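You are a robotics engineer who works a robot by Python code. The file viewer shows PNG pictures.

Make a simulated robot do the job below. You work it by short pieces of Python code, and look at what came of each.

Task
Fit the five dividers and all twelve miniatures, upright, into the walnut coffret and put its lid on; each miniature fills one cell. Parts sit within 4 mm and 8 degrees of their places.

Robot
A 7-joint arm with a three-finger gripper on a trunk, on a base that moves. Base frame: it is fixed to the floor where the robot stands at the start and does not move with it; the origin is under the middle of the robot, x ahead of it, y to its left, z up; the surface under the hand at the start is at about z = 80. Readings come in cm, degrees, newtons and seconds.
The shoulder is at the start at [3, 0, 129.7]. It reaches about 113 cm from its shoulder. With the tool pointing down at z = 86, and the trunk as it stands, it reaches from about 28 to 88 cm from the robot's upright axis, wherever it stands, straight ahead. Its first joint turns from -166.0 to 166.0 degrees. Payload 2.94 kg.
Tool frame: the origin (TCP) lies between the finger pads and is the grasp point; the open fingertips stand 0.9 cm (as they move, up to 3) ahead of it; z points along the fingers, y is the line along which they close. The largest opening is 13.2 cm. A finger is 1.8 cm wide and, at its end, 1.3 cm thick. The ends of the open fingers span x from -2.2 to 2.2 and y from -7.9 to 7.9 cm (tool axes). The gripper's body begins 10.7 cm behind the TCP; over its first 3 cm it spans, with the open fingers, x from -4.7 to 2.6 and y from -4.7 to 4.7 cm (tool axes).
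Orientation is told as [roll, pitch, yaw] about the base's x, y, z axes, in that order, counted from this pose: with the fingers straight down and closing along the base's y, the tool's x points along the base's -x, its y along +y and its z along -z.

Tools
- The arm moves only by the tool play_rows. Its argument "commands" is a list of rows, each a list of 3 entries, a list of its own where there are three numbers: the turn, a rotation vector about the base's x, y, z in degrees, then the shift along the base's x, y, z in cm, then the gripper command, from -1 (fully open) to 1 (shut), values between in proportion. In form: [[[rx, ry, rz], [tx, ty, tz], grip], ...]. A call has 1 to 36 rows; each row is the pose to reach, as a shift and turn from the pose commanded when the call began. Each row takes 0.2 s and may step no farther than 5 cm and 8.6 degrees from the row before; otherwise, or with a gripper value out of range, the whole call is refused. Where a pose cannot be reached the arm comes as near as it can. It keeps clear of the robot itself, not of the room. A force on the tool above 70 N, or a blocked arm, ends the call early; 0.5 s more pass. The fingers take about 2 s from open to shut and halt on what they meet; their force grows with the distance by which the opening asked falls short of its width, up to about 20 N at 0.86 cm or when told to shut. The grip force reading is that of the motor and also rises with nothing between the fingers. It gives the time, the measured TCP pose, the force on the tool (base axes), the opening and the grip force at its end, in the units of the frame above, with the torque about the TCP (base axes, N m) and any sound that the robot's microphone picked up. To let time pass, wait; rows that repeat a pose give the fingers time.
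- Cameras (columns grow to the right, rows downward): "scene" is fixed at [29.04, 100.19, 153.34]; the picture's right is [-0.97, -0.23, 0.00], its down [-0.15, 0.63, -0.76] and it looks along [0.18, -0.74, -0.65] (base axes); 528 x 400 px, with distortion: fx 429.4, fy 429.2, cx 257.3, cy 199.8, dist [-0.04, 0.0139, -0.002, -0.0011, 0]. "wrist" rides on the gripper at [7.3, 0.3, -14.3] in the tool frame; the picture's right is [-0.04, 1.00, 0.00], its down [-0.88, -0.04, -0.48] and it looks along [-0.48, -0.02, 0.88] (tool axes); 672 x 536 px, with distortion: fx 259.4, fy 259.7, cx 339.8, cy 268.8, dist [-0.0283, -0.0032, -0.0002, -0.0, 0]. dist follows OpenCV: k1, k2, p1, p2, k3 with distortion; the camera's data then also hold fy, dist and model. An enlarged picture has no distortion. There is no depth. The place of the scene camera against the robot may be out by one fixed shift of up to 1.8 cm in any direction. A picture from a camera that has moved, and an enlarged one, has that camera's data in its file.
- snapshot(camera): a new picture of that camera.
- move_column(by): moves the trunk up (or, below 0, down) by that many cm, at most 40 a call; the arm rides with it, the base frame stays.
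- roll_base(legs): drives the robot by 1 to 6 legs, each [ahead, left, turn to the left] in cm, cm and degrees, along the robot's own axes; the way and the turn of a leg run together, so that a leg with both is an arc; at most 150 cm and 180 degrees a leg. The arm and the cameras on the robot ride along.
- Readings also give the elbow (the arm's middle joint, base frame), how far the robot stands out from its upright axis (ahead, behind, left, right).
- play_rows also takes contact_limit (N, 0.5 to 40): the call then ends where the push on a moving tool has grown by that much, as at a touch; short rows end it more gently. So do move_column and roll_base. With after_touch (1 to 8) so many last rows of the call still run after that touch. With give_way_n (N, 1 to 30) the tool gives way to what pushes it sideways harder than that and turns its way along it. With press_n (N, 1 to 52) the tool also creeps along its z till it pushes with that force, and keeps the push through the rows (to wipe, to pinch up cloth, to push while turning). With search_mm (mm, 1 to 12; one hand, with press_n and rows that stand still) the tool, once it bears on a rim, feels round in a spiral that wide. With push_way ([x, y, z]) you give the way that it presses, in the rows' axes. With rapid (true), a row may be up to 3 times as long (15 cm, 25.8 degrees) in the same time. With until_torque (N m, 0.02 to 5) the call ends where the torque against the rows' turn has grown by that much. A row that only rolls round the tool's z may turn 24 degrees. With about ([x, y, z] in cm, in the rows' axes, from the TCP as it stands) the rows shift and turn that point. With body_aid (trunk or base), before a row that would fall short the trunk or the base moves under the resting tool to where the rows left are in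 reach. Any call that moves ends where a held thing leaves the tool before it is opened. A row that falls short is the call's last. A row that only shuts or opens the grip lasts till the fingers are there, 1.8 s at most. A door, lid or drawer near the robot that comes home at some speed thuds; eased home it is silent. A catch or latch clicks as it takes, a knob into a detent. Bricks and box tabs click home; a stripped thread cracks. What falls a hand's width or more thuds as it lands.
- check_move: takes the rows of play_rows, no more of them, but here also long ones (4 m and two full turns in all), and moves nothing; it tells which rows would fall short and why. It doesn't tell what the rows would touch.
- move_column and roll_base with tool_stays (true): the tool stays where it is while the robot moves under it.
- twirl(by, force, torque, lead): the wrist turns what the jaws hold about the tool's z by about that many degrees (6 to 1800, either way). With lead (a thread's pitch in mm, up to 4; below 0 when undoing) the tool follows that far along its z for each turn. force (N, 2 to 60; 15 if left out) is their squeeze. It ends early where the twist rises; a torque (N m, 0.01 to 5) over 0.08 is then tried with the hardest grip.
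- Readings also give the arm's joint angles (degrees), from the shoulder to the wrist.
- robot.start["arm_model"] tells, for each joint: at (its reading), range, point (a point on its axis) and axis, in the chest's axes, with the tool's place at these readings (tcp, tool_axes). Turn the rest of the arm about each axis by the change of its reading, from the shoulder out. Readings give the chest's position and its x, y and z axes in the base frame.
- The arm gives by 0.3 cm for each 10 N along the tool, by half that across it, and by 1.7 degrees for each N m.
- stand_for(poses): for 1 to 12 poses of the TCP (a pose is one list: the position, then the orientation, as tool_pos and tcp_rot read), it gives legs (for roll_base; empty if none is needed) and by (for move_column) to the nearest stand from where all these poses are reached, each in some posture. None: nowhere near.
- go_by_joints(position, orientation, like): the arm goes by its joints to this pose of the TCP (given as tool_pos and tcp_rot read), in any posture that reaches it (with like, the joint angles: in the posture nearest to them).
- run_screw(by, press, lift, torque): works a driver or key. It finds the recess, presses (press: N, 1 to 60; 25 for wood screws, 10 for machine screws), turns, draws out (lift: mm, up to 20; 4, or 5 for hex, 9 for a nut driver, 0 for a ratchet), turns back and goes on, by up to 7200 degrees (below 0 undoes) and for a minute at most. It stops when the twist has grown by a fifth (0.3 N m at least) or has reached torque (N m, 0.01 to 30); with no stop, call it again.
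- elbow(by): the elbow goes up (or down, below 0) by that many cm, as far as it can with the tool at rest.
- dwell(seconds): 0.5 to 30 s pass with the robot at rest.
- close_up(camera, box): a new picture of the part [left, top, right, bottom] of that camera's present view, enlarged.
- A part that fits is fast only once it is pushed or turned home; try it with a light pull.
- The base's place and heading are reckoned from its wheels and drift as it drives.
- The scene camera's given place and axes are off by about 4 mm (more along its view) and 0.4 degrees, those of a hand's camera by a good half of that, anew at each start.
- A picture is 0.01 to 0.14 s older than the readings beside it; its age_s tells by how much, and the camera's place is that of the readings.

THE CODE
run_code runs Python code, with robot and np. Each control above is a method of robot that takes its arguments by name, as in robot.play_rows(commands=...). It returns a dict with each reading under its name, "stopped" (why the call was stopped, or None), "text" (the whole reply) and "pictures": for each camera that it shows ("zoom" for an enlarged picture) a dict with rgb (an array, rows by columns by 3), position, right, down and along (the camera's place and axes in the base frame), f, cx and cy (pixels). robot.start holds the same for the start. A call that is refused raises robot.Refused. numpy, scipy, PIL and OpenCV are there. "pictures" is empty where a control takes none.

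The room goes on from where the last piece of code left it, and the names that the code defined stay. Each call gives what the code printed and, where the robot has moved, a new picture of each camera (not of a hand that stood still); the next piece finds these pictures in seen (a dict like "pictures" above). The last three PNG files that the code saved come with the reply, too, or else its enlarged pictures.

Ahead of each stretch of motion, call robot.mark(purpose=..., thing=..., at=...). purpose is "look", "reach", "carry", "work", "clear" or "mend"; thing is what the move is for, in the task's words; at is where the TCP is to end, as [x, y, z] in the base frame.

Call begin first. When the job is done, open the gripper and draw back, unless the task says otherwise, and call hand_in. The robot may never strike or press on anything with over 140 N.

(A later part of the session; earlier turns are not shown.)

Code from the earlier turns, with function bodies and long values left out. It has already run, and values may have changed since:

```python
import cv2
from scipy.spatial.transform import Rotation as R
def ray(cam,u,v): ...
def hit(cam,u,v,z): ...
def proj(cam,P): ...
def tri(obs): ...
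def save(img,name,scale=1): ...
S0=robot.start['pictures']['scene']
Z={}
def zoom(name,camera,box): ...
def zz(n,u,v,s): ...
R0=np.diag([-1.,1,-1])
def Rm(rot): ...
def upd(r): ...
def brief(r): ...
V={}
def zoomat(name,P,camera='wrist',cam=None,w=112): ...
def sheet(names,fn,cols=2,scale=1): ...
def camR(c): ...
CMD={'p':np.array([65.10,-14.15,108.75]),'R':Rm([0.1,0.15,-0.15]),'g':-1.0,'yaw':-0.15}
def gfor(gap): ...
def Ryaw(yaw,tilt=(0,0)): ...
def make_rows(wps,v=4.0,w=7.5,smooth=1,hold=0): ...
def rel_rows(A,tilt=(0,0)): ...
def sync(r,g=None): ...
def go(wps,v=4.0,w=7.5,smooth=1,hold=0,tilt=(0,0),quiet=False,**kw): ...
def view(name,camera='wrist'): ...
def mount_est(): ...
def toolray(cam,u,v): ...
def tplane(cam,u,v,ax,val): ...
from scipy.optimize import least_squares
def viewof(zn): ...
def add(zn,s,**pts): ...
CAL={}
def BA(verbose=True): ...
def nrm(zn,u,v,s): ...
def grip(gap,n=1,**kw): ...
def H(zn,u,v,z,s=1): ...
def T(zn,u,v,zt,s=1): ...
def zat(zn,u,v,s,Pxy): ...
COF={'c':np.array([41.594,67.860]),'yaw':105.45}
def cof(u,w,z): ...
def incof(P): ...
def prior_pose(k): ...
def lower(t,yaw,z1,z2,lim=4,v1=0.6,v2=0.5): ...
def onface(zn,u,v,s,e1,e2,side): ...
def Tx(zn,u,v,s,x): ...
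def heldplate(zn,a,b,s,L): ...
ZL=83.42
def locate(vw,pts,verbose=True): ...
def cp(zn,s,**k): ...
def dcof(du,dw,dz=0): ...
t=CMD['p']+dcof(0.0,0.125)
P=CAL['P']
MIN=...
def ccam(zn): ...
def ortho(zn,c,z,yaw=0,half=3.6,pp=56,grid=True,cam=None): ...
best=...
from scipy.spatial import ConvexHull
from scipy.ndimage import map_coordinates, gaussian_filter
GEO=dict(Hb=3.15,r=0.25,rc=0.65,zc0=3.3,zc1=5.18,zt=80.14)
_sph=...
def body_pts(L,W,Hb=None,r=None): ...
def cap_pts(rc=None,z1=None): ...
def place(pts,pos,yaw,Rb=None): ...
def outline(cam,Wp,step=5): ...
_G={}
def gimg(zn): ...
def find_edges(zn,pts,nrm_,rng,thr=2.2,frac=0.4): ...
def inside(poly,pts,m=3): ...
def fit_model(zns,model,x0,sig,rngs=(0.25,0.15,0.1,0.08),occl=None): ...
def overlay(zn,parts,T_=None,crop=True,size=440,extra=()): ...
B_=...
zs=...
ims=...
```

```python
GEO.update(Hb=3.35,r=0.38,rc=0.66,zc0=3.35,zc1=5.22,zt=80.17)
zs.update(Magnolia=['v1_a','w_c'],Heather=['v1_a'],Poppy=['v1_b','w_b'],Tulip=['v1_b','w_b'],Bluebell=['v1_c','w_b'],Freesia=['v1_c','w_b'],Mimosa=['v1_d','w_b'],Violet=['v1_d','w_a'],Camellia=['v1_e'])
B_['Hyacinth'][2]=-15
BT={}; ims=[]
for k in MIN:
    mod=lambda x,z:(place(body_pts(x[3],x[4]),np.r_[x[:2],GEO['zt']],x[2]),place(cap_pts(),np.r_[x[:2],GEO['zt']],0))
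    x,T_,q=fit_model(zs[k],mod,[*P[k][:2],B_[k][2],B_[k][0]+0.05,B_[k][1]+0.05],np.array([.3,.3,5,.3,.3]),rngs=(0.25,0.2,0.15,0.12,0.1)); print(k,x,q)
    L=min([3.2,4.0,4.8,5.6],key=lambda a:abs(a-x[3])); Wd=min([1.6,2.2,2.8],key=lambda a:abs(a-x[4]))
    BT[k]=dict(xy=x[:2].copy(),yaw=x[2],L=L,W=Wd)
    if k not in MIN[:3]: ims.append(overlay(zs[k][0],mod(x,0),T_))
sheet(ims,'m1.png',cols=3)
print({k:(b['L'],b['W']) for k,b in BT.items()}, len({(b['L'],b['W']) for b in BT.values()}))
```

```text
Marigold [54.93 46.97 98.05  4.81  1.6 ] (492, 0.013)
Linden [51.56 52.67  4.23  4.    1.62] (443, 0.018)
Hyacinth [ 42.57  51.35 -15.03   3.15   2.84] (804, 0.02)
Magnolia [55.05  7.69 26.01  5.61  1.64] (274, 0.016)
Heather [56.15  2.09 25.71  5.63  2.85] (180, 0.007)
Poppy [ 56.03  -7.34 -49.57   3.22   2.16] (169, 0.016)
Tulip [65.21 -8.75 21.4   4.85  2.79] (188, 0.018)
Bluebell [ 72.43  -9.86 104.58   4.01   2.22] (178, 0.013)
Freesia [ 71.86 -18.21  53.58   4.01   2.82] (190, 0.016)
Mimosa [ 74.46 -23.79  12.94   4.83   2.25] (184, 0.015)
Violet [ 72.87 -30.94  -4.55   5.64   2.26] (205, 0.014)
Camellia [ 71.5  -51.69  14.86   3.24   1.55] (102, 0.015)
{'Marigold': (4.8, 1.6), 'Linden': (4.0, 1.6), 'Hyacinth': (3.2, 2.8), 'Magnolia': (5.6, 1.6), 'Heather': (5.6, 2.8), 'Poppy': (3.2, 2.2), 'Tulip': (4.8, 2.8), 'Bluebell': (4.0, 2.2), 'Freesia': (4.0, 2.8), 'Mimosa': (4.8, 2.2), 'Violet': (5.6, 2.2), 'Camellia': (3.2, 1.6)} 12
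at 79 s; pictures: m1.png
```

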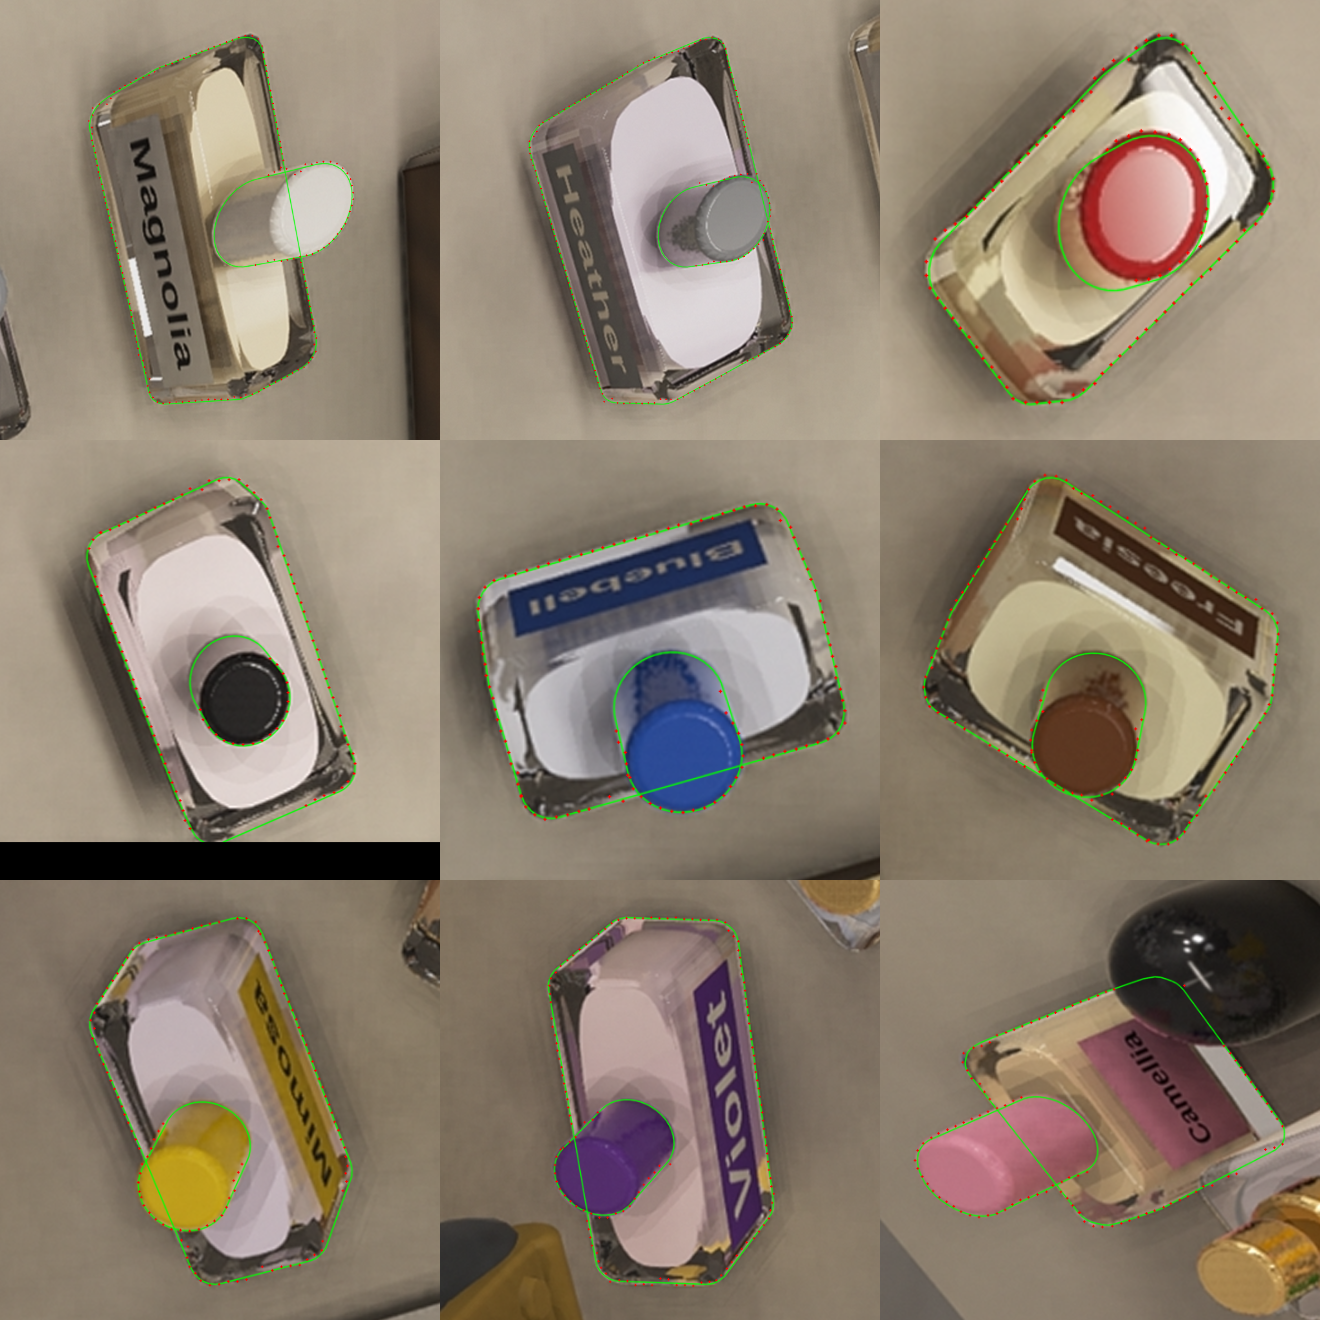

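```python
for k in ['v1','v20','v21']: Z[k+'_full']=V[k]
Z['s_full']=S0
def tri2(*o): return tri([(ccam(zn),(u+0.5)/s-0.5,(v+0.5)/s-0.5) for zn,u,v,s in o])
NZ=dict(Iris=[('s_a',529,503,2),('v1_d',325,134,1)],Jasmine=[('s_a',527,296,2),('v1_e',838,477,1.5)],Orchid=[('s_a',290,303,2),('w_a',476,764,1.6)],Lily=[('s_a',376,179,2),('w_a',209,779,1.6)],Peony=[('s_a',560,194,2),('v1_e',447,551,1.5)],Tuberose=[('s_a',395,84,2),('v1_full',112,289,1)],Lotus=[('s_b',225,387,2),('v1_full',490,195,1)],Neroli=[('s_min1',485,38,2),('v20_full',561,242,1)],Gardenia=[('s_min1',768,263,2),('v20_full',617,346,1)])
SP={}
for k,o in NZ.items():
    SP[k],e=tri2(*o); print(k,SP[k],e)
nn=np.array([0.9645,0.264,0]); ss=np.array([-0.264,0.9645,0])
def onplane(zn,u,v,s,nv,val):
    o,d=ray(ccam(zn),(u+0.5)/s-0.5,(v+0.5)/s-0.5); return o+d*(val-o@nv)/(d@nv)
sc=P['signc']; q=onplane('s_full',135,42,1,ss,sc@ss); print('sign bottom n,s,z',sc@nn,sc@ss,sc[2],'top',q@nn,q[2])
st,e=tri2(('s_b',104,149,2),('w_b',634,790,1.6)); print('stand corner',st,st@nn,st@ss)
q=onplane('s_full',165,102,1,ss,st@ss); print('step2',q@nn,q[2])
for k in MIN: print(k,'n,s',(BT[k]['xy']@nn[:2]).round(1),(BT[k]['xy']@ss[:2]).round(1),{n:round(float(np.linalg.norm(p[:2]-BT[k]['xy'])),1) for n,p in SP.items() if np.linalg.norm(p[:2]-BT[k]['xy'])<10})
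print('lid',P['lidA'],P['lidB'],P['lidD'],P['knob'])
```

```text
Iris [ 67.29 -25.07  88.21] [0.02, 0.02]
Jasmine [ 71.18 -38.27  88.1 ] [0.02, 0.02]
Orchid [ 77.76 -35.88  88.18] [0.03, 0.03]
Lily [ 78.05 -45.28  88.14] [0.02, 0.02]
Peony [ 72.25 -45.63  88.09] [0.04, 0.04]
Tuberose [ 79.34 -52.1   88.26] [0.18, 0.18]
Lotus [66.94  6.33 87.86] [0.19, 0.19]
Neroli [50.02 38.6  88.12] [0.04, 0.04]
Gardenia [41.32 44.27 88.1 ] [0.05, 0.05]
sign bottom n,s,z 70.42273679145725 -32.53466754618355 80.72109327209476 top 85.56267279915396 107.08211261027893
stand corner [ 76.66 -10.06  83.87] 71.27797362123992 -29.943432147245733
step2 79.13853670250187 89.52523439719967
Marigold n,s 65.4 30.8 {'Neroli': 9.7}
Linden n,s 63.6 37.2 {}
Hyacinth n,s 54.6 38.3 {'Gardenia': 7.2}
Magnolia n,s 55.1 -7.1 {}
Heather n,s 54.7 -12.8 {}
Poppy n,s 52.1 -21.9 {}
Tulip n,s 60.6 -25.7 {}
Bluebell n,s 67.3 -28.6 {}
Freesia n,s 64.5 -36.5 {'Iris': 8.2}
Mimosa n,s 65.5 -42.6 {'Iris': 7.3}
Violet n,s 62.1 -49.1 {'Iris': 8.1, 'Jasmine': 7.5, 'Orchid': 7.0}
Camellia n,s 55.3 -68.7 {'Lily': 9.2, 'Peony': 6.1, 'Tuberose': 7.8}
lid [63.94 15.48 84.87] [54.03 12.08 84.88] [46.81 32.99 84.93] [55.37 24.17 86.93]
at 79 s; pictures: none, as the robot has not moved
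```

```python
ROW={4.0:0,5.6:1,3.2:2,4.8:3}; COL={2.8:0,1.6:1,2.2:2}
UE=[-9.93,-5.47,0.75,4.62,9.93]; WE=[4.09,0.79,-1.46,-4.09]
def cell(k):
    i=ROW[BT[k]['L']]; j=COL[BT[k]['W']]; h=0.16
    u0=UE[i]+(h if i>0 else 0); u1=UE[i+1]-(h if i<3 else 0); w0=WE[j+1]+(h if j<2 else 0); w1=WE[j]-(h if j>0 else 0)
    return u0,u1,w0,w1
for k in MIN:
    c=cell(k); print(k,np.array([(c[0]+c[1])/2,(c[2]+c[3])/2,c[1]-c[0]-BT[k]['L'],c[3]-c[2]-BT[k]['W']]))
def finger_polys(zn,gap=None):
    vw=viewof(zn); g=(gap or V[vw]['gap'])/2; z=Z[zn]; out=[]
    def pr(Q):
        X=(np.array(Q,float)-CAL['tc'])@CAL['Rc']; uv=X[:,:2]/X[:,2:]*z['f']+[z['cx'],z['cy']]; return uv[ConvexHull(uv).vertices]
    for sg,xw in((-1,0.92),(1,2.22)):
        out.append(pr([(sx*(xw+e),sg*(g+y),zz_) for sx in(-1,1) for e,y,zz_ in[(0,-0.03,2.5),(0.03,0.6,2.7),(0,1.35,2.5),(0,0,-0.2),(0,1.35,0)]]))
        out.append(pr([(sx*(xw+e),sg*(g+y),zz_) for sx in(-1,1) for e,y,zz_ in[(0,0,0.3),(0.3,1.0,1.0),(0.3,2.05,0.5),(0.3,2.25,-4.8),(0,0.05,-4.3)]]))
        out.append(pr([(sx*(xw+0.3),sg*y,zz_) for sx in(-1,1) for y,zz_ in[(g+0.3,-4.3),(g+2.2,-4.0),(2.3,-10.5),(5.2,-10.5)]]))
    out.append(pr([(x,y,-10.5) for x in(2.8,0) for y in(-6,6)]))
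    return out
def pose_of(vw): return CAL['T'][vw] if vw in CAL['T'] else prior_pose(vw)
NV=[100]
def look(tag):
    NV[0]+=1; vw=f'{tag}{NV[0]}'; view(vw); return vw
def fit_standing(k,vw,show='m1.png'):
    b=BT[k]; zn=vw+'_'+k; zoomat(zn,np.r_[b['xy'],82.5],cam=V[vw],w=150)
    mod=lambda x,z:(place(body_pts(b['L'],b['W']),np.r_[x[:2],GEO['zt']],x[2]),place(cap_pts(),np.r_[x[:2],GEO['zt']],0))
    x,T_,q=fit_model([zn],mod,[*b['xy'],b['yaw']],np.array([.3,.3,2]),rngs=(0.35,0.2,0.12,0.1),occl=finger_polys)
    p,Rt=pose_of(vw); print(k,'standing',x,'change',x-[*b['xy'],b['yaw']],q,'in tool',Rt.T@(np.r_[x[:2],85.39]-p))
    im=overlay(zn,mod(x,0),T_,crop=False)
    if show: save(im,show,0.75)
    return x,im
ZG=86.65
def reach(k,yaw,via=(),zs_=92.0,first=None):
    b=BT[k]; m=b['xy']; p=CMD['p'].copy(); d=m-p[:2]; d/=np.linalg.norm(d); y0=CMD['yaw']
    robot.mark(purpose='reach',thing=f'miniature {k}',at=[m[0],m[1],ZG])
    sg=np.sign(yaw-y0)*min(4,abs(yaw-y0)/4)
    wps=[([p[0],p[1],p[2]+2.2],None,None,1.6),([*(p[:2]+2*d),zs_],y0+sg,None,3)]+list(via)+[([*(m-1.5*d),zs_],yaw-sg/2,2.4,4.5),([*m,zs_-2],yaw,2.4,2.4),([*m,ZG+1],yaw,2.4,1.6),([*m,ZG],yaw,2.4,1.0)]
    return go(wps,w=8.2,hold=1)
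robot.mark(purpose='clear',thing='third short divider',at=[42.9,62.5,89])
r=grip(1.0)
r=reach('Marigold',15.4-(105.4-BT['Marigold']['yaw']))
vw=look('a'); x,im=fit_standing('Marigold',vw)
zoomat('sc',(230,360),camera='scene',w=105); save(Z['sc']['rgb'],'m2.png',1.5)
```

```text
Marigold [ 7.36 -0.34  0.35  0.33]
Linden [-7.78 -0.34  0.3   0.33]
Hyacinth [2.69 2.52 0.35 0.34]
Magnolia [-2.36 -0.34  0.3   0.33]
Heather [-2.36  2.52  0.3   0.34]
Poppy [ 2.69 -2.85  0.35  0.27]
Tulip [7.36 2.52 0.35 0.34]
Bluebell [-7.78 -2.85  0.3   0.27]
Freesia [-7.78  2.52  0.3   0.34]
Mimosa [ 7.36 -2.85  0.35  0.27]
Violet [-2.36 -2.85  0.3   0.27]
Camellia [ 2.69 -0.34  0.35  0.33]
{'stopped': None, 'time_s': 79.5, 'tool_pos': [42.92, 62.43, 86.36], 'tcp_rot': [-0.3, 0.2, 15.4], 'ft_force': [-0.5, 1.0, 2.1], 'torque': [0.09, -0.01, 0.01], 'finger_gap': 0.95, 'grasp_force': 0.0, 'joint angles': [-66.7, 45.3, 32.0, 70.2, -0.1, 32.6, 51.3]}
   ['mean force: [-0.05, -0.23, 2.08]', "joints allow a turn about the tool's z of: [120.0, -220.0]"]
cmd [54.93 46.97 86.65] 8.05
{'stopped': None, 'time_s': 82.1, 'tool_pos': [55.05, 46.79, 86.62], 'tcp_rot': [-0.1, 0.0, 8.3], 'ft_force': [-1.0, -0.7, -0.6], 'torque': [0.0, -0.03, 0.02], 'finger_gap': 2.37, 'grasp_force': 0.1, 'joint angles': [-49.3, 36.7, 37.7, 80.6, -0.1, 24.7, 41.0]}
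   ["joints allow a turn about the tool's z of: [130.0, -210.0]"]
Marigold standing [54.87 46.95 97.59] change [-0.06 -0.02 -0.46] (97, 0.012) in tool [0.01 0.18 1.29]
at 82 s; pictures: scene, wrist, m1.png, m2.png
```

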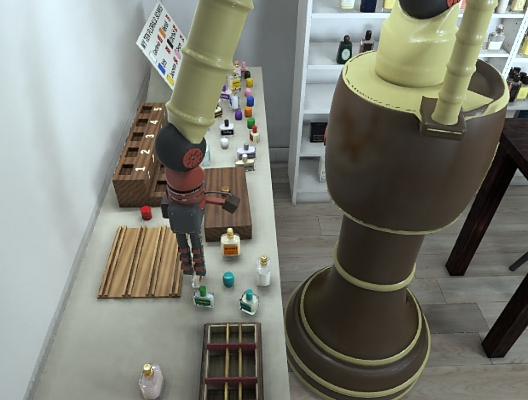

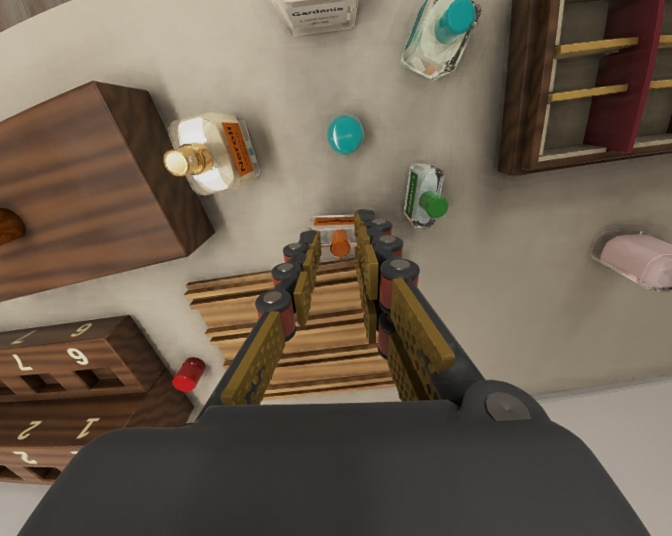

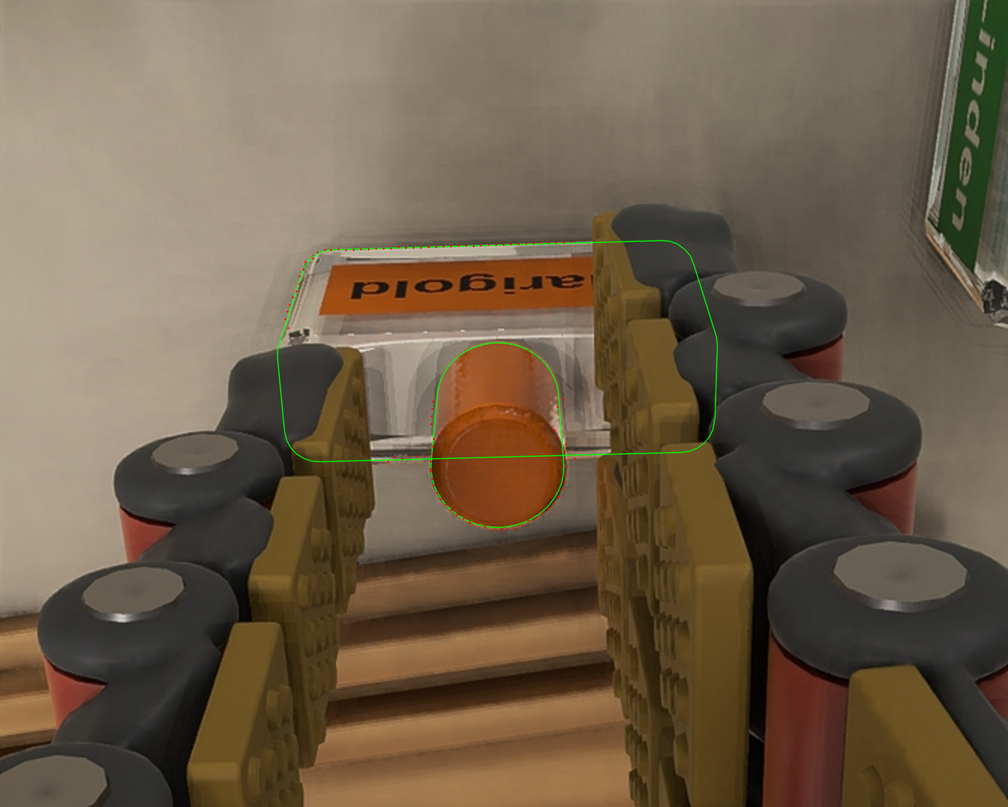

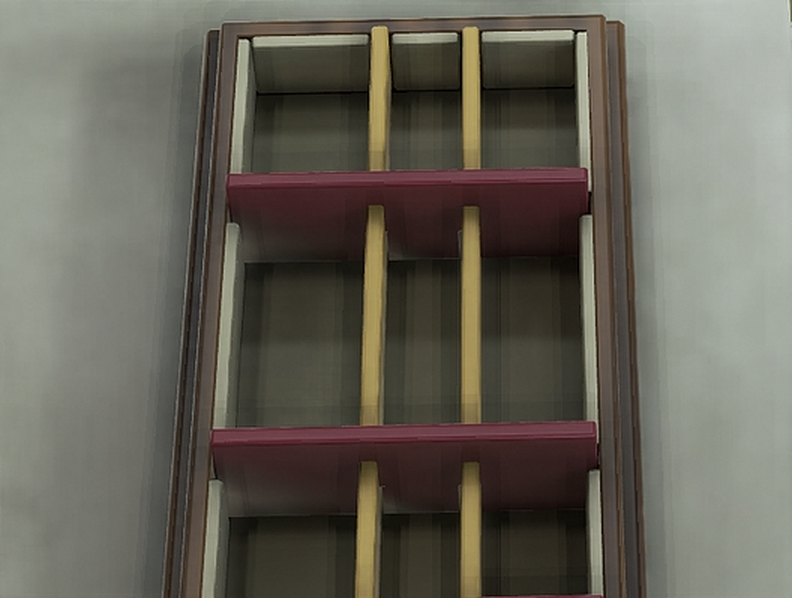

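```python
HOLD={}
def held_parts(k,x,p,Rt):
    # x: cap-top x,y,z in tool frame, yaw about the bottle's axis, tilt about tool x, tool y
    b=BT[k]; Rb=R.from_rotvec(np.radians([x[4],x[5],0])).as_matrix()@R0@R.from_euler('z',x[3],degrees=True).as_matrix()
    top=np.array([0,0,GEO['zc1']])
    f=lambda Q:((Q-top)@Rb.T+x[:3])@Rt.T+p
    return f(body_pts(b['L'],b['W'])),f(cap_pts()),f
def fit_held(k,vw,x0=None,sig=(.15,.15,.05,2,1.5,1.5),rngs=(0.25,0.15,0.1,0.08),show='m1.png'):
    b=BT[k]; p,Rt=pose_of(vw); zn=vw+'_h'; zoomat(zn,(338,225),cam=V[vw],w=140)
    if x0 is None: x0=np.array([0,0.05,p[2]-85.39,b['yaw']-CMD['yaw'],0,0])
    mod=lambda x,z:held_parts(k,x,p,Rt)[:2]
    x,T_,q=fit_model([zn],mod,x0,np.array(sig),rngs=rngs,occl=finger_polys)
    f=held_parts(k,x,p,Rt)[2]; bot=Rt.T@(f(np.zeros((1,3)))[0]-p)
    print(k,'held',x,q,'bottom centre in tool',bot)
    im=overlay(zn,mod(x,0),T_,crop=False)
    if show: save(im,show,0.75)
    HOLD[k]=x; return x,im
r=grip(0,2)
vw=look('g'); x,im=fit_held('Marigold',vw)
zoomat('sm',np.r_[BT['Marigold']['xy'],84.5],camera='scene',w=60); save(Z['sm']['rgb'],'m2.png',1.5)
```

```text
{'stopped': None, 'time_s': 83.3, 'tool_pos': [55.06, 46.84, 86.61], 'tcp_rot': [-0.1, 0.1, 8.3], 'ft_force': [0.2, 0.7, -0.5], 'torque': [0.0, 0.0, 0.02], 'finger_gap': 1.15, 'grasp_force': 19.5, 'joint angles': [-49.3, 36.8, 37.6, 80.5, -0.1, 24.9, 41.0]}
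   ['mean force: [0.22, -0.27, -0.01]', "joints allow a turn about the tool's z of: [130.0, -210.0]"]
Marigold held [ 0.03  0.08  1.24 89.63 -0.03 -0.07] (61, 0.007) bottom centre in tool [0.02 0.08 6.46]
at 83 s; pictures: scene, wrist, m1.png, m2.png
```

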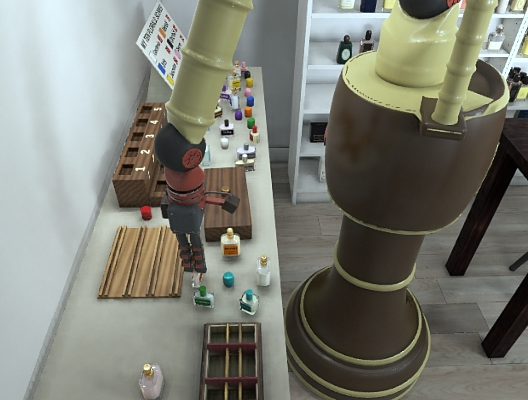

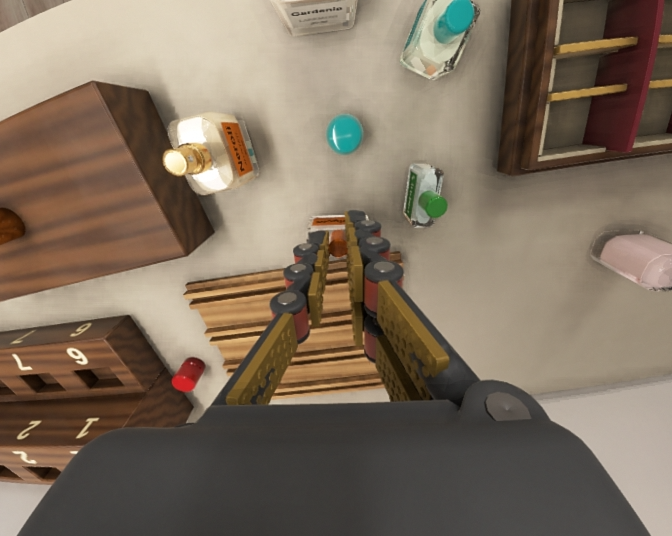

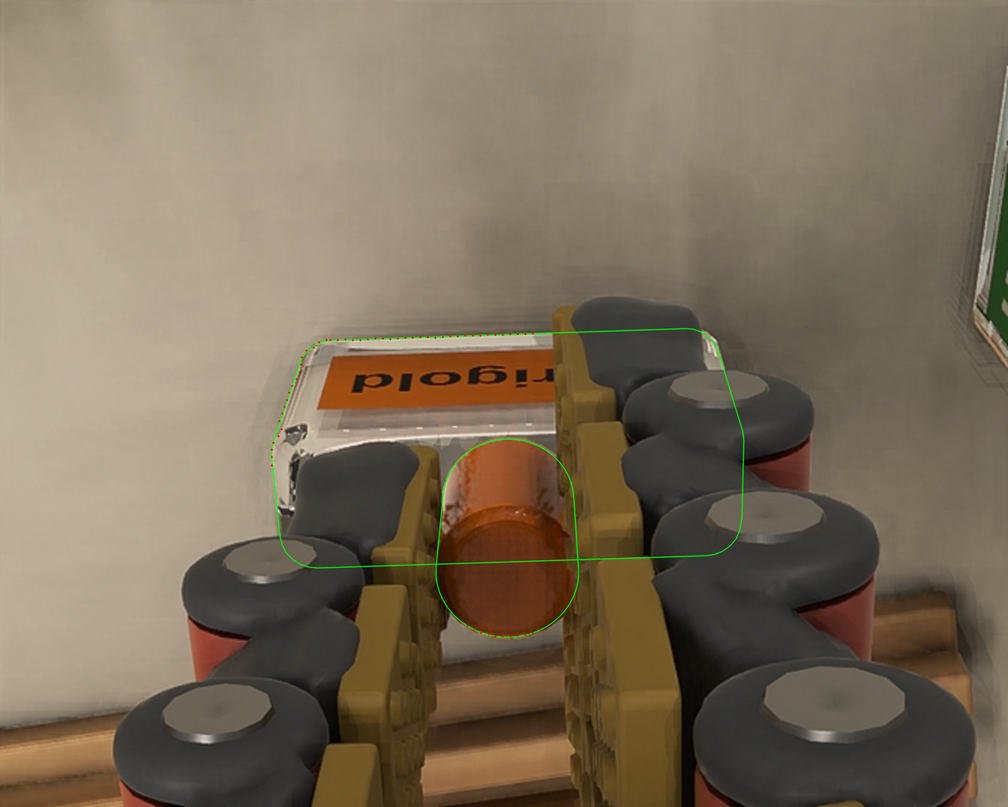

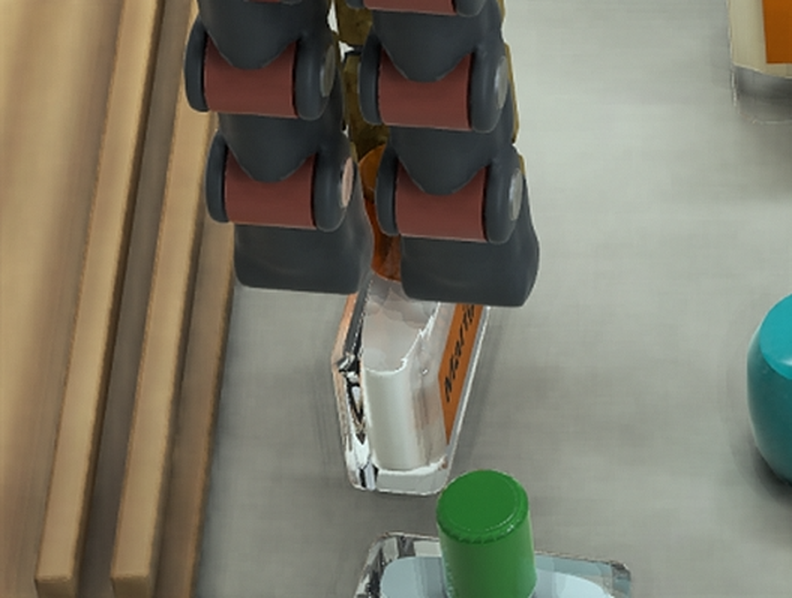

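```python
COF['c']=cof(0,-0.08,0)[:2]; COF['yaw']=105.45
PLACED={}
def target(k,delta_hint=None):
    x=HOLD[k]; c=cell(k); yaw=COF['yaw']-x[3]
    yaw+=180*round((15.4-yaw)/180)
    f=held_parts(k,x,np.zeros(3),Ryaw(yaw))[2]; bot=f(np.zeros((1,3)))[0]
    return cof((c[0]+c[1])/2,(c[2]+c[3])/2,0)-bot, yaw   # add the wanted height of the bottle's base to z
def carry(k,zc=93.6,via=(),zup=None,zh=85.25,vmax=4.2):
    t,yaw=target(k); p=CMD['p'].copy(); y0=CMD['yaw']; d=t[:2]-p[:2]; d/=np.linalg.norm(d); zup=zup or zc
    robot.mark(purpose='carry',thing=f'miniature {k}',at=[t[0],t[1],t[2]+81.1])
    sg=np.sign(yaw-y0)*min(4,abs(yaw-y0)/4)
    wps=[([p[0],p[1],p[2]+1.2],None,None,1.2),([p[0],p[1],zup-1.5],None,None,2.8),([*(p[:2]+2*d),zup],y0+sg,None,3)]+list(via)+[([*(t[:2]-2.5*d),zc],yaw-sg,None,vmax),([*t[:2],t[2]+zh+0.9],yaw,None,1.6),([*t[:2],t[2]+zh],yaw,None,0.7)]
    return go(wps,w=8.0,hold=2)
def placed_parts(k):
    u,w,yw=PLACED[k]; b=BT[k]; pos=cof(u,w,81.1)
    return place(body_pts(b['L'],b['W']),pos,COF['yaw']+yw),place(cap_pts(),pos,0)
def boxpts(u0,u1,w0,w1,z0,z1): return np.array([cof(u,w,z) for u in(u0,u1) for w in(w0,w1) for z in(z0,z1)])
ZR=84.78; ZGo=83.82
def cof_tiles(vw):
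    uv=proj(V[vw],boxpts(-10.8,10.8,-5,5,83.4,83.5)); lo=uv.min(0); hi=uv.max(0); hi[1]=min(hi[1],400); out=[]
    nx=int(np.ceil((hi[0]-lo[0])/175)); ny=int(np.ceil((hi[1]-lo[1])/140))
    for i in range(nx):
        for j in range(ny):
            c=lo+(hi-lo)*[(i+0.5)/nx,(j+0.5)/ny]; zn=f'{vw}_t{i}{j}'; zoomat(zn,c,cam=V[vw],w=190); out.append(zn)
    return out
def occluders(zn,k=None):
    cam=ccam(zn); polys=finger_polys(zn); parts=[]
    if k: parts+=held_parts(k,HOLD[k],*pose_of(viewof(zn)))[:2]
    for n in PLACED: parts+=placed_parts(n)
    for q in parts:
        uv=proj(cam,q); polys.append(uv[ConvexHull(uv).vertices])
    return polys
def profile(zn,pts,n,rng,fn):
    G=gimg(zn); ts=np.arange(-rng,rng+0.01,0.5); tan=np.c_[-n[:,1],n[:,0]]; prof=0
    for k in(-2,0,2):
        Q=pts[:,None]+ts[None,:,None]*n[:,None]+k*tan[:,None]
        prof=prof+np.stack([map_coordinates(G[...,c],[Q[...,1],Q[...,0]],order=1,mode='nearest') for c in range(3)],-1)/3
    g=np.gradient(fn(prof),0.5,axis=1); i=g.argmax(1); ok=(i>0)&(i<len(ts)-1)
    hh,ww=G.shape[:2]; ok&=(pts[:,0]>rng+3)&(pts[:,1]>rng+3)&(pts[:,0]<ww-rng-3)&(pts[:,1]<hh-rng-3)
    return ts[i],g.max(1)*ok
def autolocate(vw,k=None,verbose=True):
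    tiles=cof_tiles(vw); p0,Rt0=prior_pose(vw); E=[]
    for w,sg in((-4.38,1),(4.38,-1)):
        for u in np.arange(-9.7,9.8,0.3):
            if min(abs(u-a) for a in UE[1:4])>0.6: E.append((cof(u,w,ZL),dcof(0,sg),dcof(1,0)))
    for u,sg in((-10.22,1),(10.22,-1)):
        for w in np.arange(-3.8,3.9,0.2):
            if min(abs(w-a) for a in WE[1:3])>0.55: E.append((cof(u,w,ZL),dcof(sg,0),dcof(0,1)))
    W,N,Tn=[np.array(a) for a in zip(*E)]; x=np.zeros(6)
    def setp(x):
        p=p0+x[:3]; Rt=R.from_rotvec(np.radians(x[3:])).as_matrix()@Rt0
        CAL['T'][vw]=(p,Rt); CAL['C'][vw]=(p+Rt@CAL['tc'],Rt@CAL['Rc']); return p,Rt
    for rg in(0.35,0.15):
        setp(x); T_=[]
        for zn in tiles:
            cam=ccam(zn); pts=proj(cam,W); tv=proj(cam,W+0.1*Tn)-pts; n=np.c_[-tv[:,1],tv[:,0]]; n/=np.linalg.norm(n,axis=1)[:,None]
            dn=proj(cam,W+0.1*N)-pts; n*=np.sign((n*dn).sum(1))[:,None]; ppc=cam['f']/22
            off,g=profile(zn,pts,n,rg*ppc,lambda q:q[...,1]*0.5+q[...,2]*0.5); ok=g>7
            for poly in occluders(zn,k)+[(lambda uv:uv[ConvexHull(uv).vertices])(proj(cam,boxpts(a-.17,a+.17,-4.28,4.28,83.4,ZR))) for a in UE[1:4]]: ok&=~inside(poly,pts,rg*ppc+2)
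            T_.append((zn,ok,n[ok],(pts+n*off[:,None])[ok],ppc))
        def res(x):
            setp(x); return np.concatenate([((proj(ccam(zn),W[ok])-q)*n).sum(1)/ppc/0.04 if ok.any() else [] for zn,ok,n,q,ppc in T_]+[x[:3]/[0.3,0.3,0.08],x[3:]/[0.06,0.06,0.3]])
        s=least_squares(res,x,loss='cauchy',x_scale=0.1); x=s.x
    p,Rt=setp(x); e=s.fun[:-6]*0.04; sd=np.sqrt(np.diag(np.linalg.inv(s.jac.T@s.jac)))
    if verbose: print('locate',x,'n',len(e),'med',np.median(np.abs(e)).round(3),'sd',sd[:3],'| tcp in coffret',incof(p),'cmd',incof(CMD['p']),'rot',R.from_matrix(Rt@R0.T).as_euler('xyz',degrees=True),round(CMD['yaw'],2))
    return tiles
def divider_edges(vw,tiles,k=None):
    # top edge on the side away from the camera, cell by cell; gives the divider's middle line
    o=incof(CAL['C'][vw][0]); out={}
    for name,pos,z,isred in [(f'r{i}',UE[i],ZR,1) for i in(1,2,3)]+[(f'g{j}',WE[j],ZGo,0) for j in(1,2)]:
        sg=np.sign(pos-(o[0] if isred else o[1])); ed=WE[::-1] if isred else UE; vals=[]
        for a,b in zip(ed[:-1],ed[1:]):
            ts=np.arange(a+0.4,b-0.39,0.2); W=np.array([cof(pos+sg*0.15,t_,z) if isred else cof(t_,pos+sg*0.15,z) for t_ in ts]); N=dcof(-sg,0) if isred else dcof(0,-sg); Tn=dcof(0,1) if isred else dcof(1,0); got=[]
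            for zn in tiles:
                cam=ccam(zn); pts=proj(cam,W); tv=proj(cam,W+0.1*Tn)-pts; n=np.c_[-tv[:,1],tv[:,0]]; n/=np.linalg.norm(n,axis=1)[:,None]
                dn=proj(cam,W+0.1*N)-pts; sc=(n*dn).sum(1)/0.1; n*=np.sign(sc)[:,None]; sc=np.abs(sc); rg=0.22*sc.mean()
                off,g=profile(zn,pts,n,rg,(lambda q:q[...,0]-q[...,1]) if isred else (lambda q:q[...,0]+q[...,1]-2*q[...,2])); ok=g>4
                for poly in occluders(zn,k)+([] if isred else [(lambda uv:uv[ConvexHull(uv).vertices])(proj(cam,boxpts(a_-.17,a_+.17,-4.28,4.28,83.4,ZR))) for a_ in UE[1:4]]): ok&=~inside(poly,pts,rg+2)
                got+=list(pos-sg*(off/sc)[ok])
            vals.append(round(float(np.median(got)),2) if len(got)>=3 else None)
        out[name]=vals
    print(out); return out
def rect(u0,u1,w0,w1,z): return np.array([cof(u0,w0,z),cof(u1,w0,z),cof(u1,w1,z),cof(u0,w1,z)])
def check(k,refit=True):
    vw=look('c'); tiles=autolocate(vw,k); divider_edges(vw,tiles,k)
    x0=HOLD[k].copy()
    if refit: fit_held(k,vw,x0=x0,sig=(.06,.06,.03,1,0.7,0.7),rngs=(0.12,0.08,0.06),show=None)
    else: zoomat(vw+'_h',(338,225),cam=V[vw],w=140)
    p,Rt=pose_of(vw); body,cap,f=held_parts(k,HOLD[k],p,Rt); c=cell(k)
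    q=f(np.array([[0,0,0],[1,0,0],[0,0,3.3]])); b=incof(q[0]); yw=(np.degrees(np.arctan2(*(q[1]-q[0])[1::-1]))-COF['yaw']+90)%180-90
    err=np.array([b[0]-(c[0]+c[1])/2,b[1]-(c[2]+c[3])/2,yw]); print('base in coffret',b,'shoulder',incof(q[2]),'error u,w,yaw',err)
    zn=vw+'_w'; zoomat(zn,(338,215),cam=V[vw],w=210)
    save(overlay(zn,[body,cap],crop=False,extra=[rect(*c,ZGo),rect(-10.22,10.22,-4.38,4.38,ZL)]),'m1.png',0.9)
    return err,b
r=carry('Marigold')
err,b=check('Marigold')
```

```text
cmd [39.26 74.73 91.71] 15.82
{'stopped': None, 'time_s': 86.6, 'tool_pos': [39.26, 74.62, 91.83], 'tcp_rot': [0.0, 0.1, 15.8], 'ft_force': [-0.1, -0.1, 0.0], 'torque': [0.06, 0.0, 0.01], 'finger_gap': 1.15, 'grasp_force': 19.9, 'joint angles': [-72.8, 54.0, 22.5, 55.8, 0.1, 47.3, 56.8]}
   ['mean force: [0.01, 0.31, -0.6]', "joints allow a turn about the tool's z of: [110.0, -230.0]"]
locate [ 0.    0.06  0.02 -0.    0.    0.14] n 146 med 0.001 sd [0.01 0.02 0.02] | tcp in coffret [ 7.23 -0.31 91.79] cmd [ 7.27 -0.31 91.71] rot [-0.02  0.15 15.99] 15.82
{'r1': [-5.43, -5.45, -5.46], 'r2': [0.8, 0.79, 0.78], 'r3': [4.63, 4.62, None], 'g1': [0.85, 0.84, 0.84, None], 'g2': [-1.42, -1.44, -1.44, -1.45]}
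Marigold held [ 0.03  0.1   1.24 89.56  0.08 -0.07] (61, 0.004) bottom centre in tool [0.03 0.09 6.46]
base in coffret [ 7.32 -0.36 85.33] shoulder [ 7.33 -0.35 88.63] error u,w,yaw [-0.03 -0.02  0.11]
at 87 s; pictures: scene, wrist, m1.png
```

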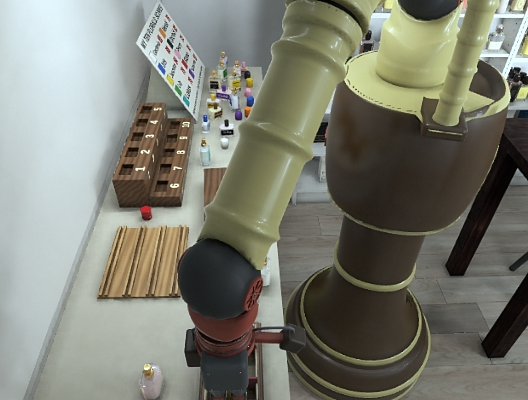

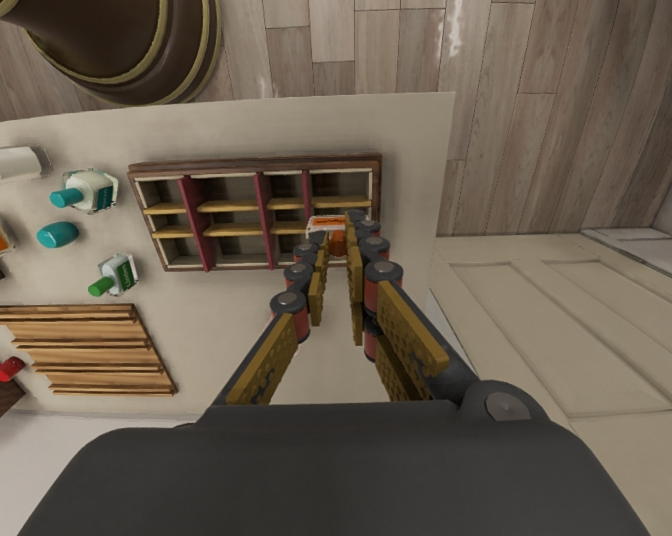

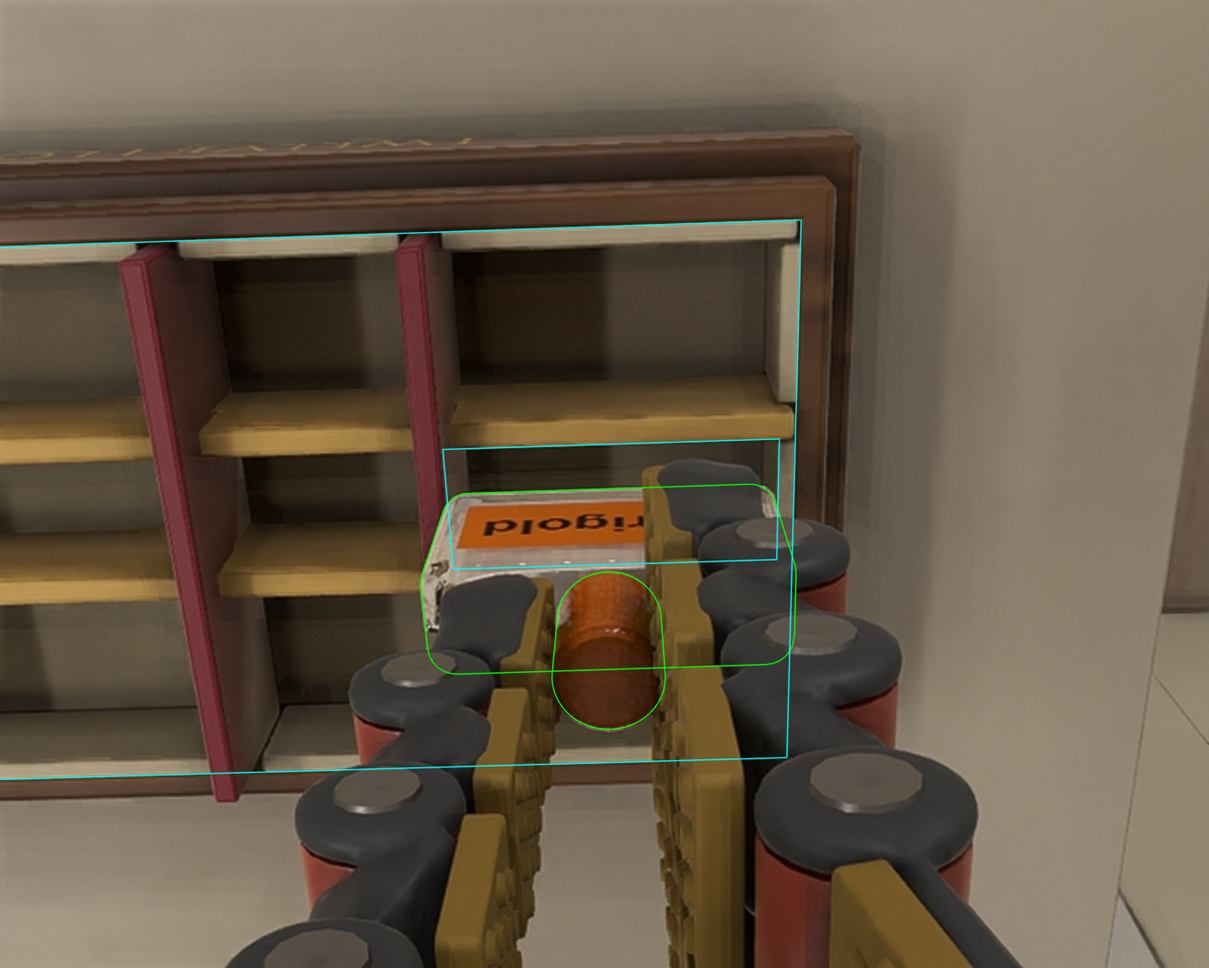

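```python
UE[1:4]=[-5.46,0.78,4.62]; WE[1:3]=[0.82,-1.44]
def insert(k,err,b,lim=4):
    t=CMD['p']+dcof(-err[0],-err[1]); zf=CMD['p'][2]-(b[2]-81.1); yaw=CMD['yaw']-err[2]
    r=go([([t[0],t[1],CMD['p'][2]-0.35],yaw,None,0.25),([t[0],t[1],zf+0.5],yaw,None,0.5),([t[0],t[1],zf-0.35],yaw,None,0.3)],contact_limit=lim)
    if r['stopped']: CMD['p']=np.array([t[0],t[1],r['tool_pos'][2]]); CMD['yaw']=yaw; CMD['R']=Ryaw(yaw)
    print('expected floor at',round(zf,2),'stopped at',r['tool_pos'][2])
    return abs(r['tool_pos'][2]-zf)<0.35
c=cell('Marigold'); err=np.array([b[0]-(c[0]+c[1])/2,b[1]-(c[2]+c[3])/2,err[2]]); print(err)
ok=insert('Marigold',err,b)
err,b=check('Marigold',refit=False)
```

```text
[-0.03 -0.05  0.11]
cmd [39.29 74.73 89.59] 15.8
{'stopped': "stopped in row 8: the force on the tool changed by as much as was asked; the commanded pose now lies on the row's line, as far along as the tool got", 'time_s': 88.7, 'tool_pos': [39.29, 74.73, 89.59], 'tcp_rot': [0.0, 0.0, 15.8], 'ft_force': [0.8, -0.3, -0.1], 'torque': [-0.01, -0.02, 0.01], 'finger_gap': 1.15, 'grasp_force': 19.8, 'joint angles': [-72.9, 56.5, 22.4, 54.2, 0.0, 46.5, 57.0]}
   ["joints allow a turn about the tool's z of: [110.0, -230.0]", "stopped in row 8: the force on the tool changed by as much as was asked; the commanded pose now lies on the row's line, as far along as the tool got"]
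expected floor at 87.48 stopped at 89.59
locate [-0.04  0.2   0.13 -0.02  0.01  0.17] n 140 med 0.004 sd [0.01 0.01 0.02] | tcp in coffret [ 7.43 -0.23 89.67] cmd [ 7.31 -0.27 89.59] rot [ 0.04  0.07 15.97] 15.71
{'r1': [-5.44, -5.45, -5.47], 'r2': [0.79, 0.78, 0.77], 'r3': [4.62, 4.61, None], 'g1': [0.85, 0.85, 0.85, None], 'g2': [-1.43, -1.44, -1.44, None]}
base in coffret [ 7.53 -0.27 83.21] shoulder [ 7.53 -0.27 86.51] error u,w,yaw [0.17 0.04 0.08]
at 89 s; pictures: scene, wrist, m1.png
```

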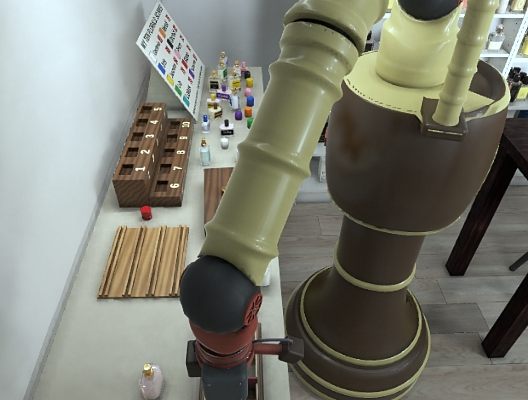

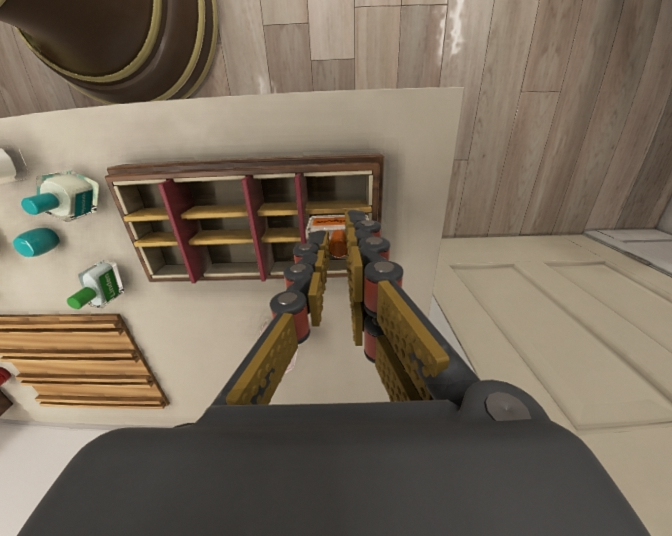

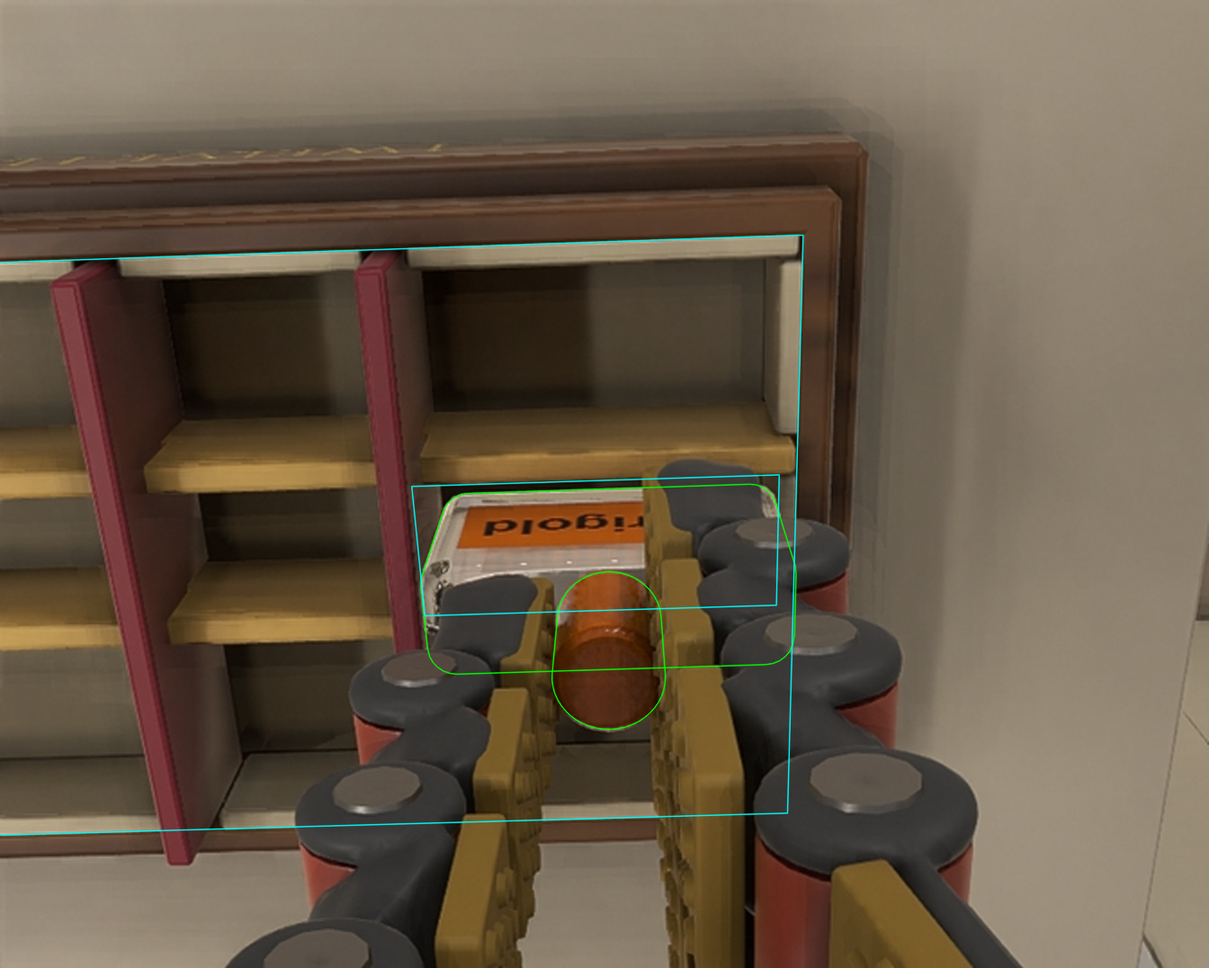

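```python
def reinsert(k,err,b,lim=5):
    t=CMD['p']+dcof(-err[0],-err[1]); zf=CMD['p'][2]-(b[2]-81.1); yaw=CMD['yaw']-err[2]
    go([([t[0],t[1],CMD['p'][2]+0.08],yaw,None,0.15)],hold=1,quiet=True)
    r=go([([t[0],t[1],CMD['p'][2]-0.35],yaw,None,0.25),([t[0],t[1],zf+0.5],yaw,None,0.5),([t[0],t[1],zf-0.35],yaw,None,0.3)],contact_limit=lim)
    if r['stopped']: CMD['p']=np.array([t[0],t[1],r['tool_pos'][2]]); CMD['yaw']=yaw; CMD['R']=Ryaw(yaw)
    print('expected floor at',round(zf,2),'stopped at',r['tool_pos'][2])
    return abs(r['tool_pos'][2]-zf)<0.35
ok=reinsert('Marigold',err*[0.9,0.5,0],b)
err,b=check('Marigold',refit=False)
```

```text
cmd [39.35 74.57 87.68] 15.8
{'stopped': "stopped in row 8: the force on the tool changed by as much as was asked; the commanded pose now lies on the row's line, as far along as the tool got", 'time_s': 91.8, 'tool_pos': [39.35, 74.57, 87.68], 'tcp_rot': [0.0, 0.1, 15.8], 'ft_force': [-0.3, 0.1, 1.4], 'torque': [0.0, -0.03, -0.01], 'finger_gap': 1.15, 'grasp_force': 20.2, 'joint angles': [-72.8, 58.1, 22.7, 53.4, 0.1, 45.4, 56.8]}
   ["joints allow a turn about the tool's z of: [110.0, -230.0]", "stopped in row 8: the force on the tool changed by as much as was asked; the commanded pose now lies on the row's line, as far along as the tool got"]
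expected floor at 87.48 stopped at 87.68
locate [ 0.02  0.24  0.03 -0.01  0.02  0.26] n 135 med 0.006 sd [0.01 0.01 0.02] | tcp in coffret [ 7.33 -0.23 87.7 ] cmd [ 7.15 -0.29 87.68] rot [ 0.05  0.14 15.99] 15.71
{'r1': [-5.43, -5.45, -5.45], 'r2': [0.8, 0.79, 0.77], 'r3': [4.62, None, None], 'g1': [0.85, 0.85, 0.85, None], 'g2': [-1.43, -1.44, -1.45, None]}
base in coffret [ 7.42 -0.28 81.24] shoulder [ 7.42 -0.27 84.54] error u,w,yaw [0.07 0.03 0.11]
at 92 s; pictures: scene, wrist, m1.png
```

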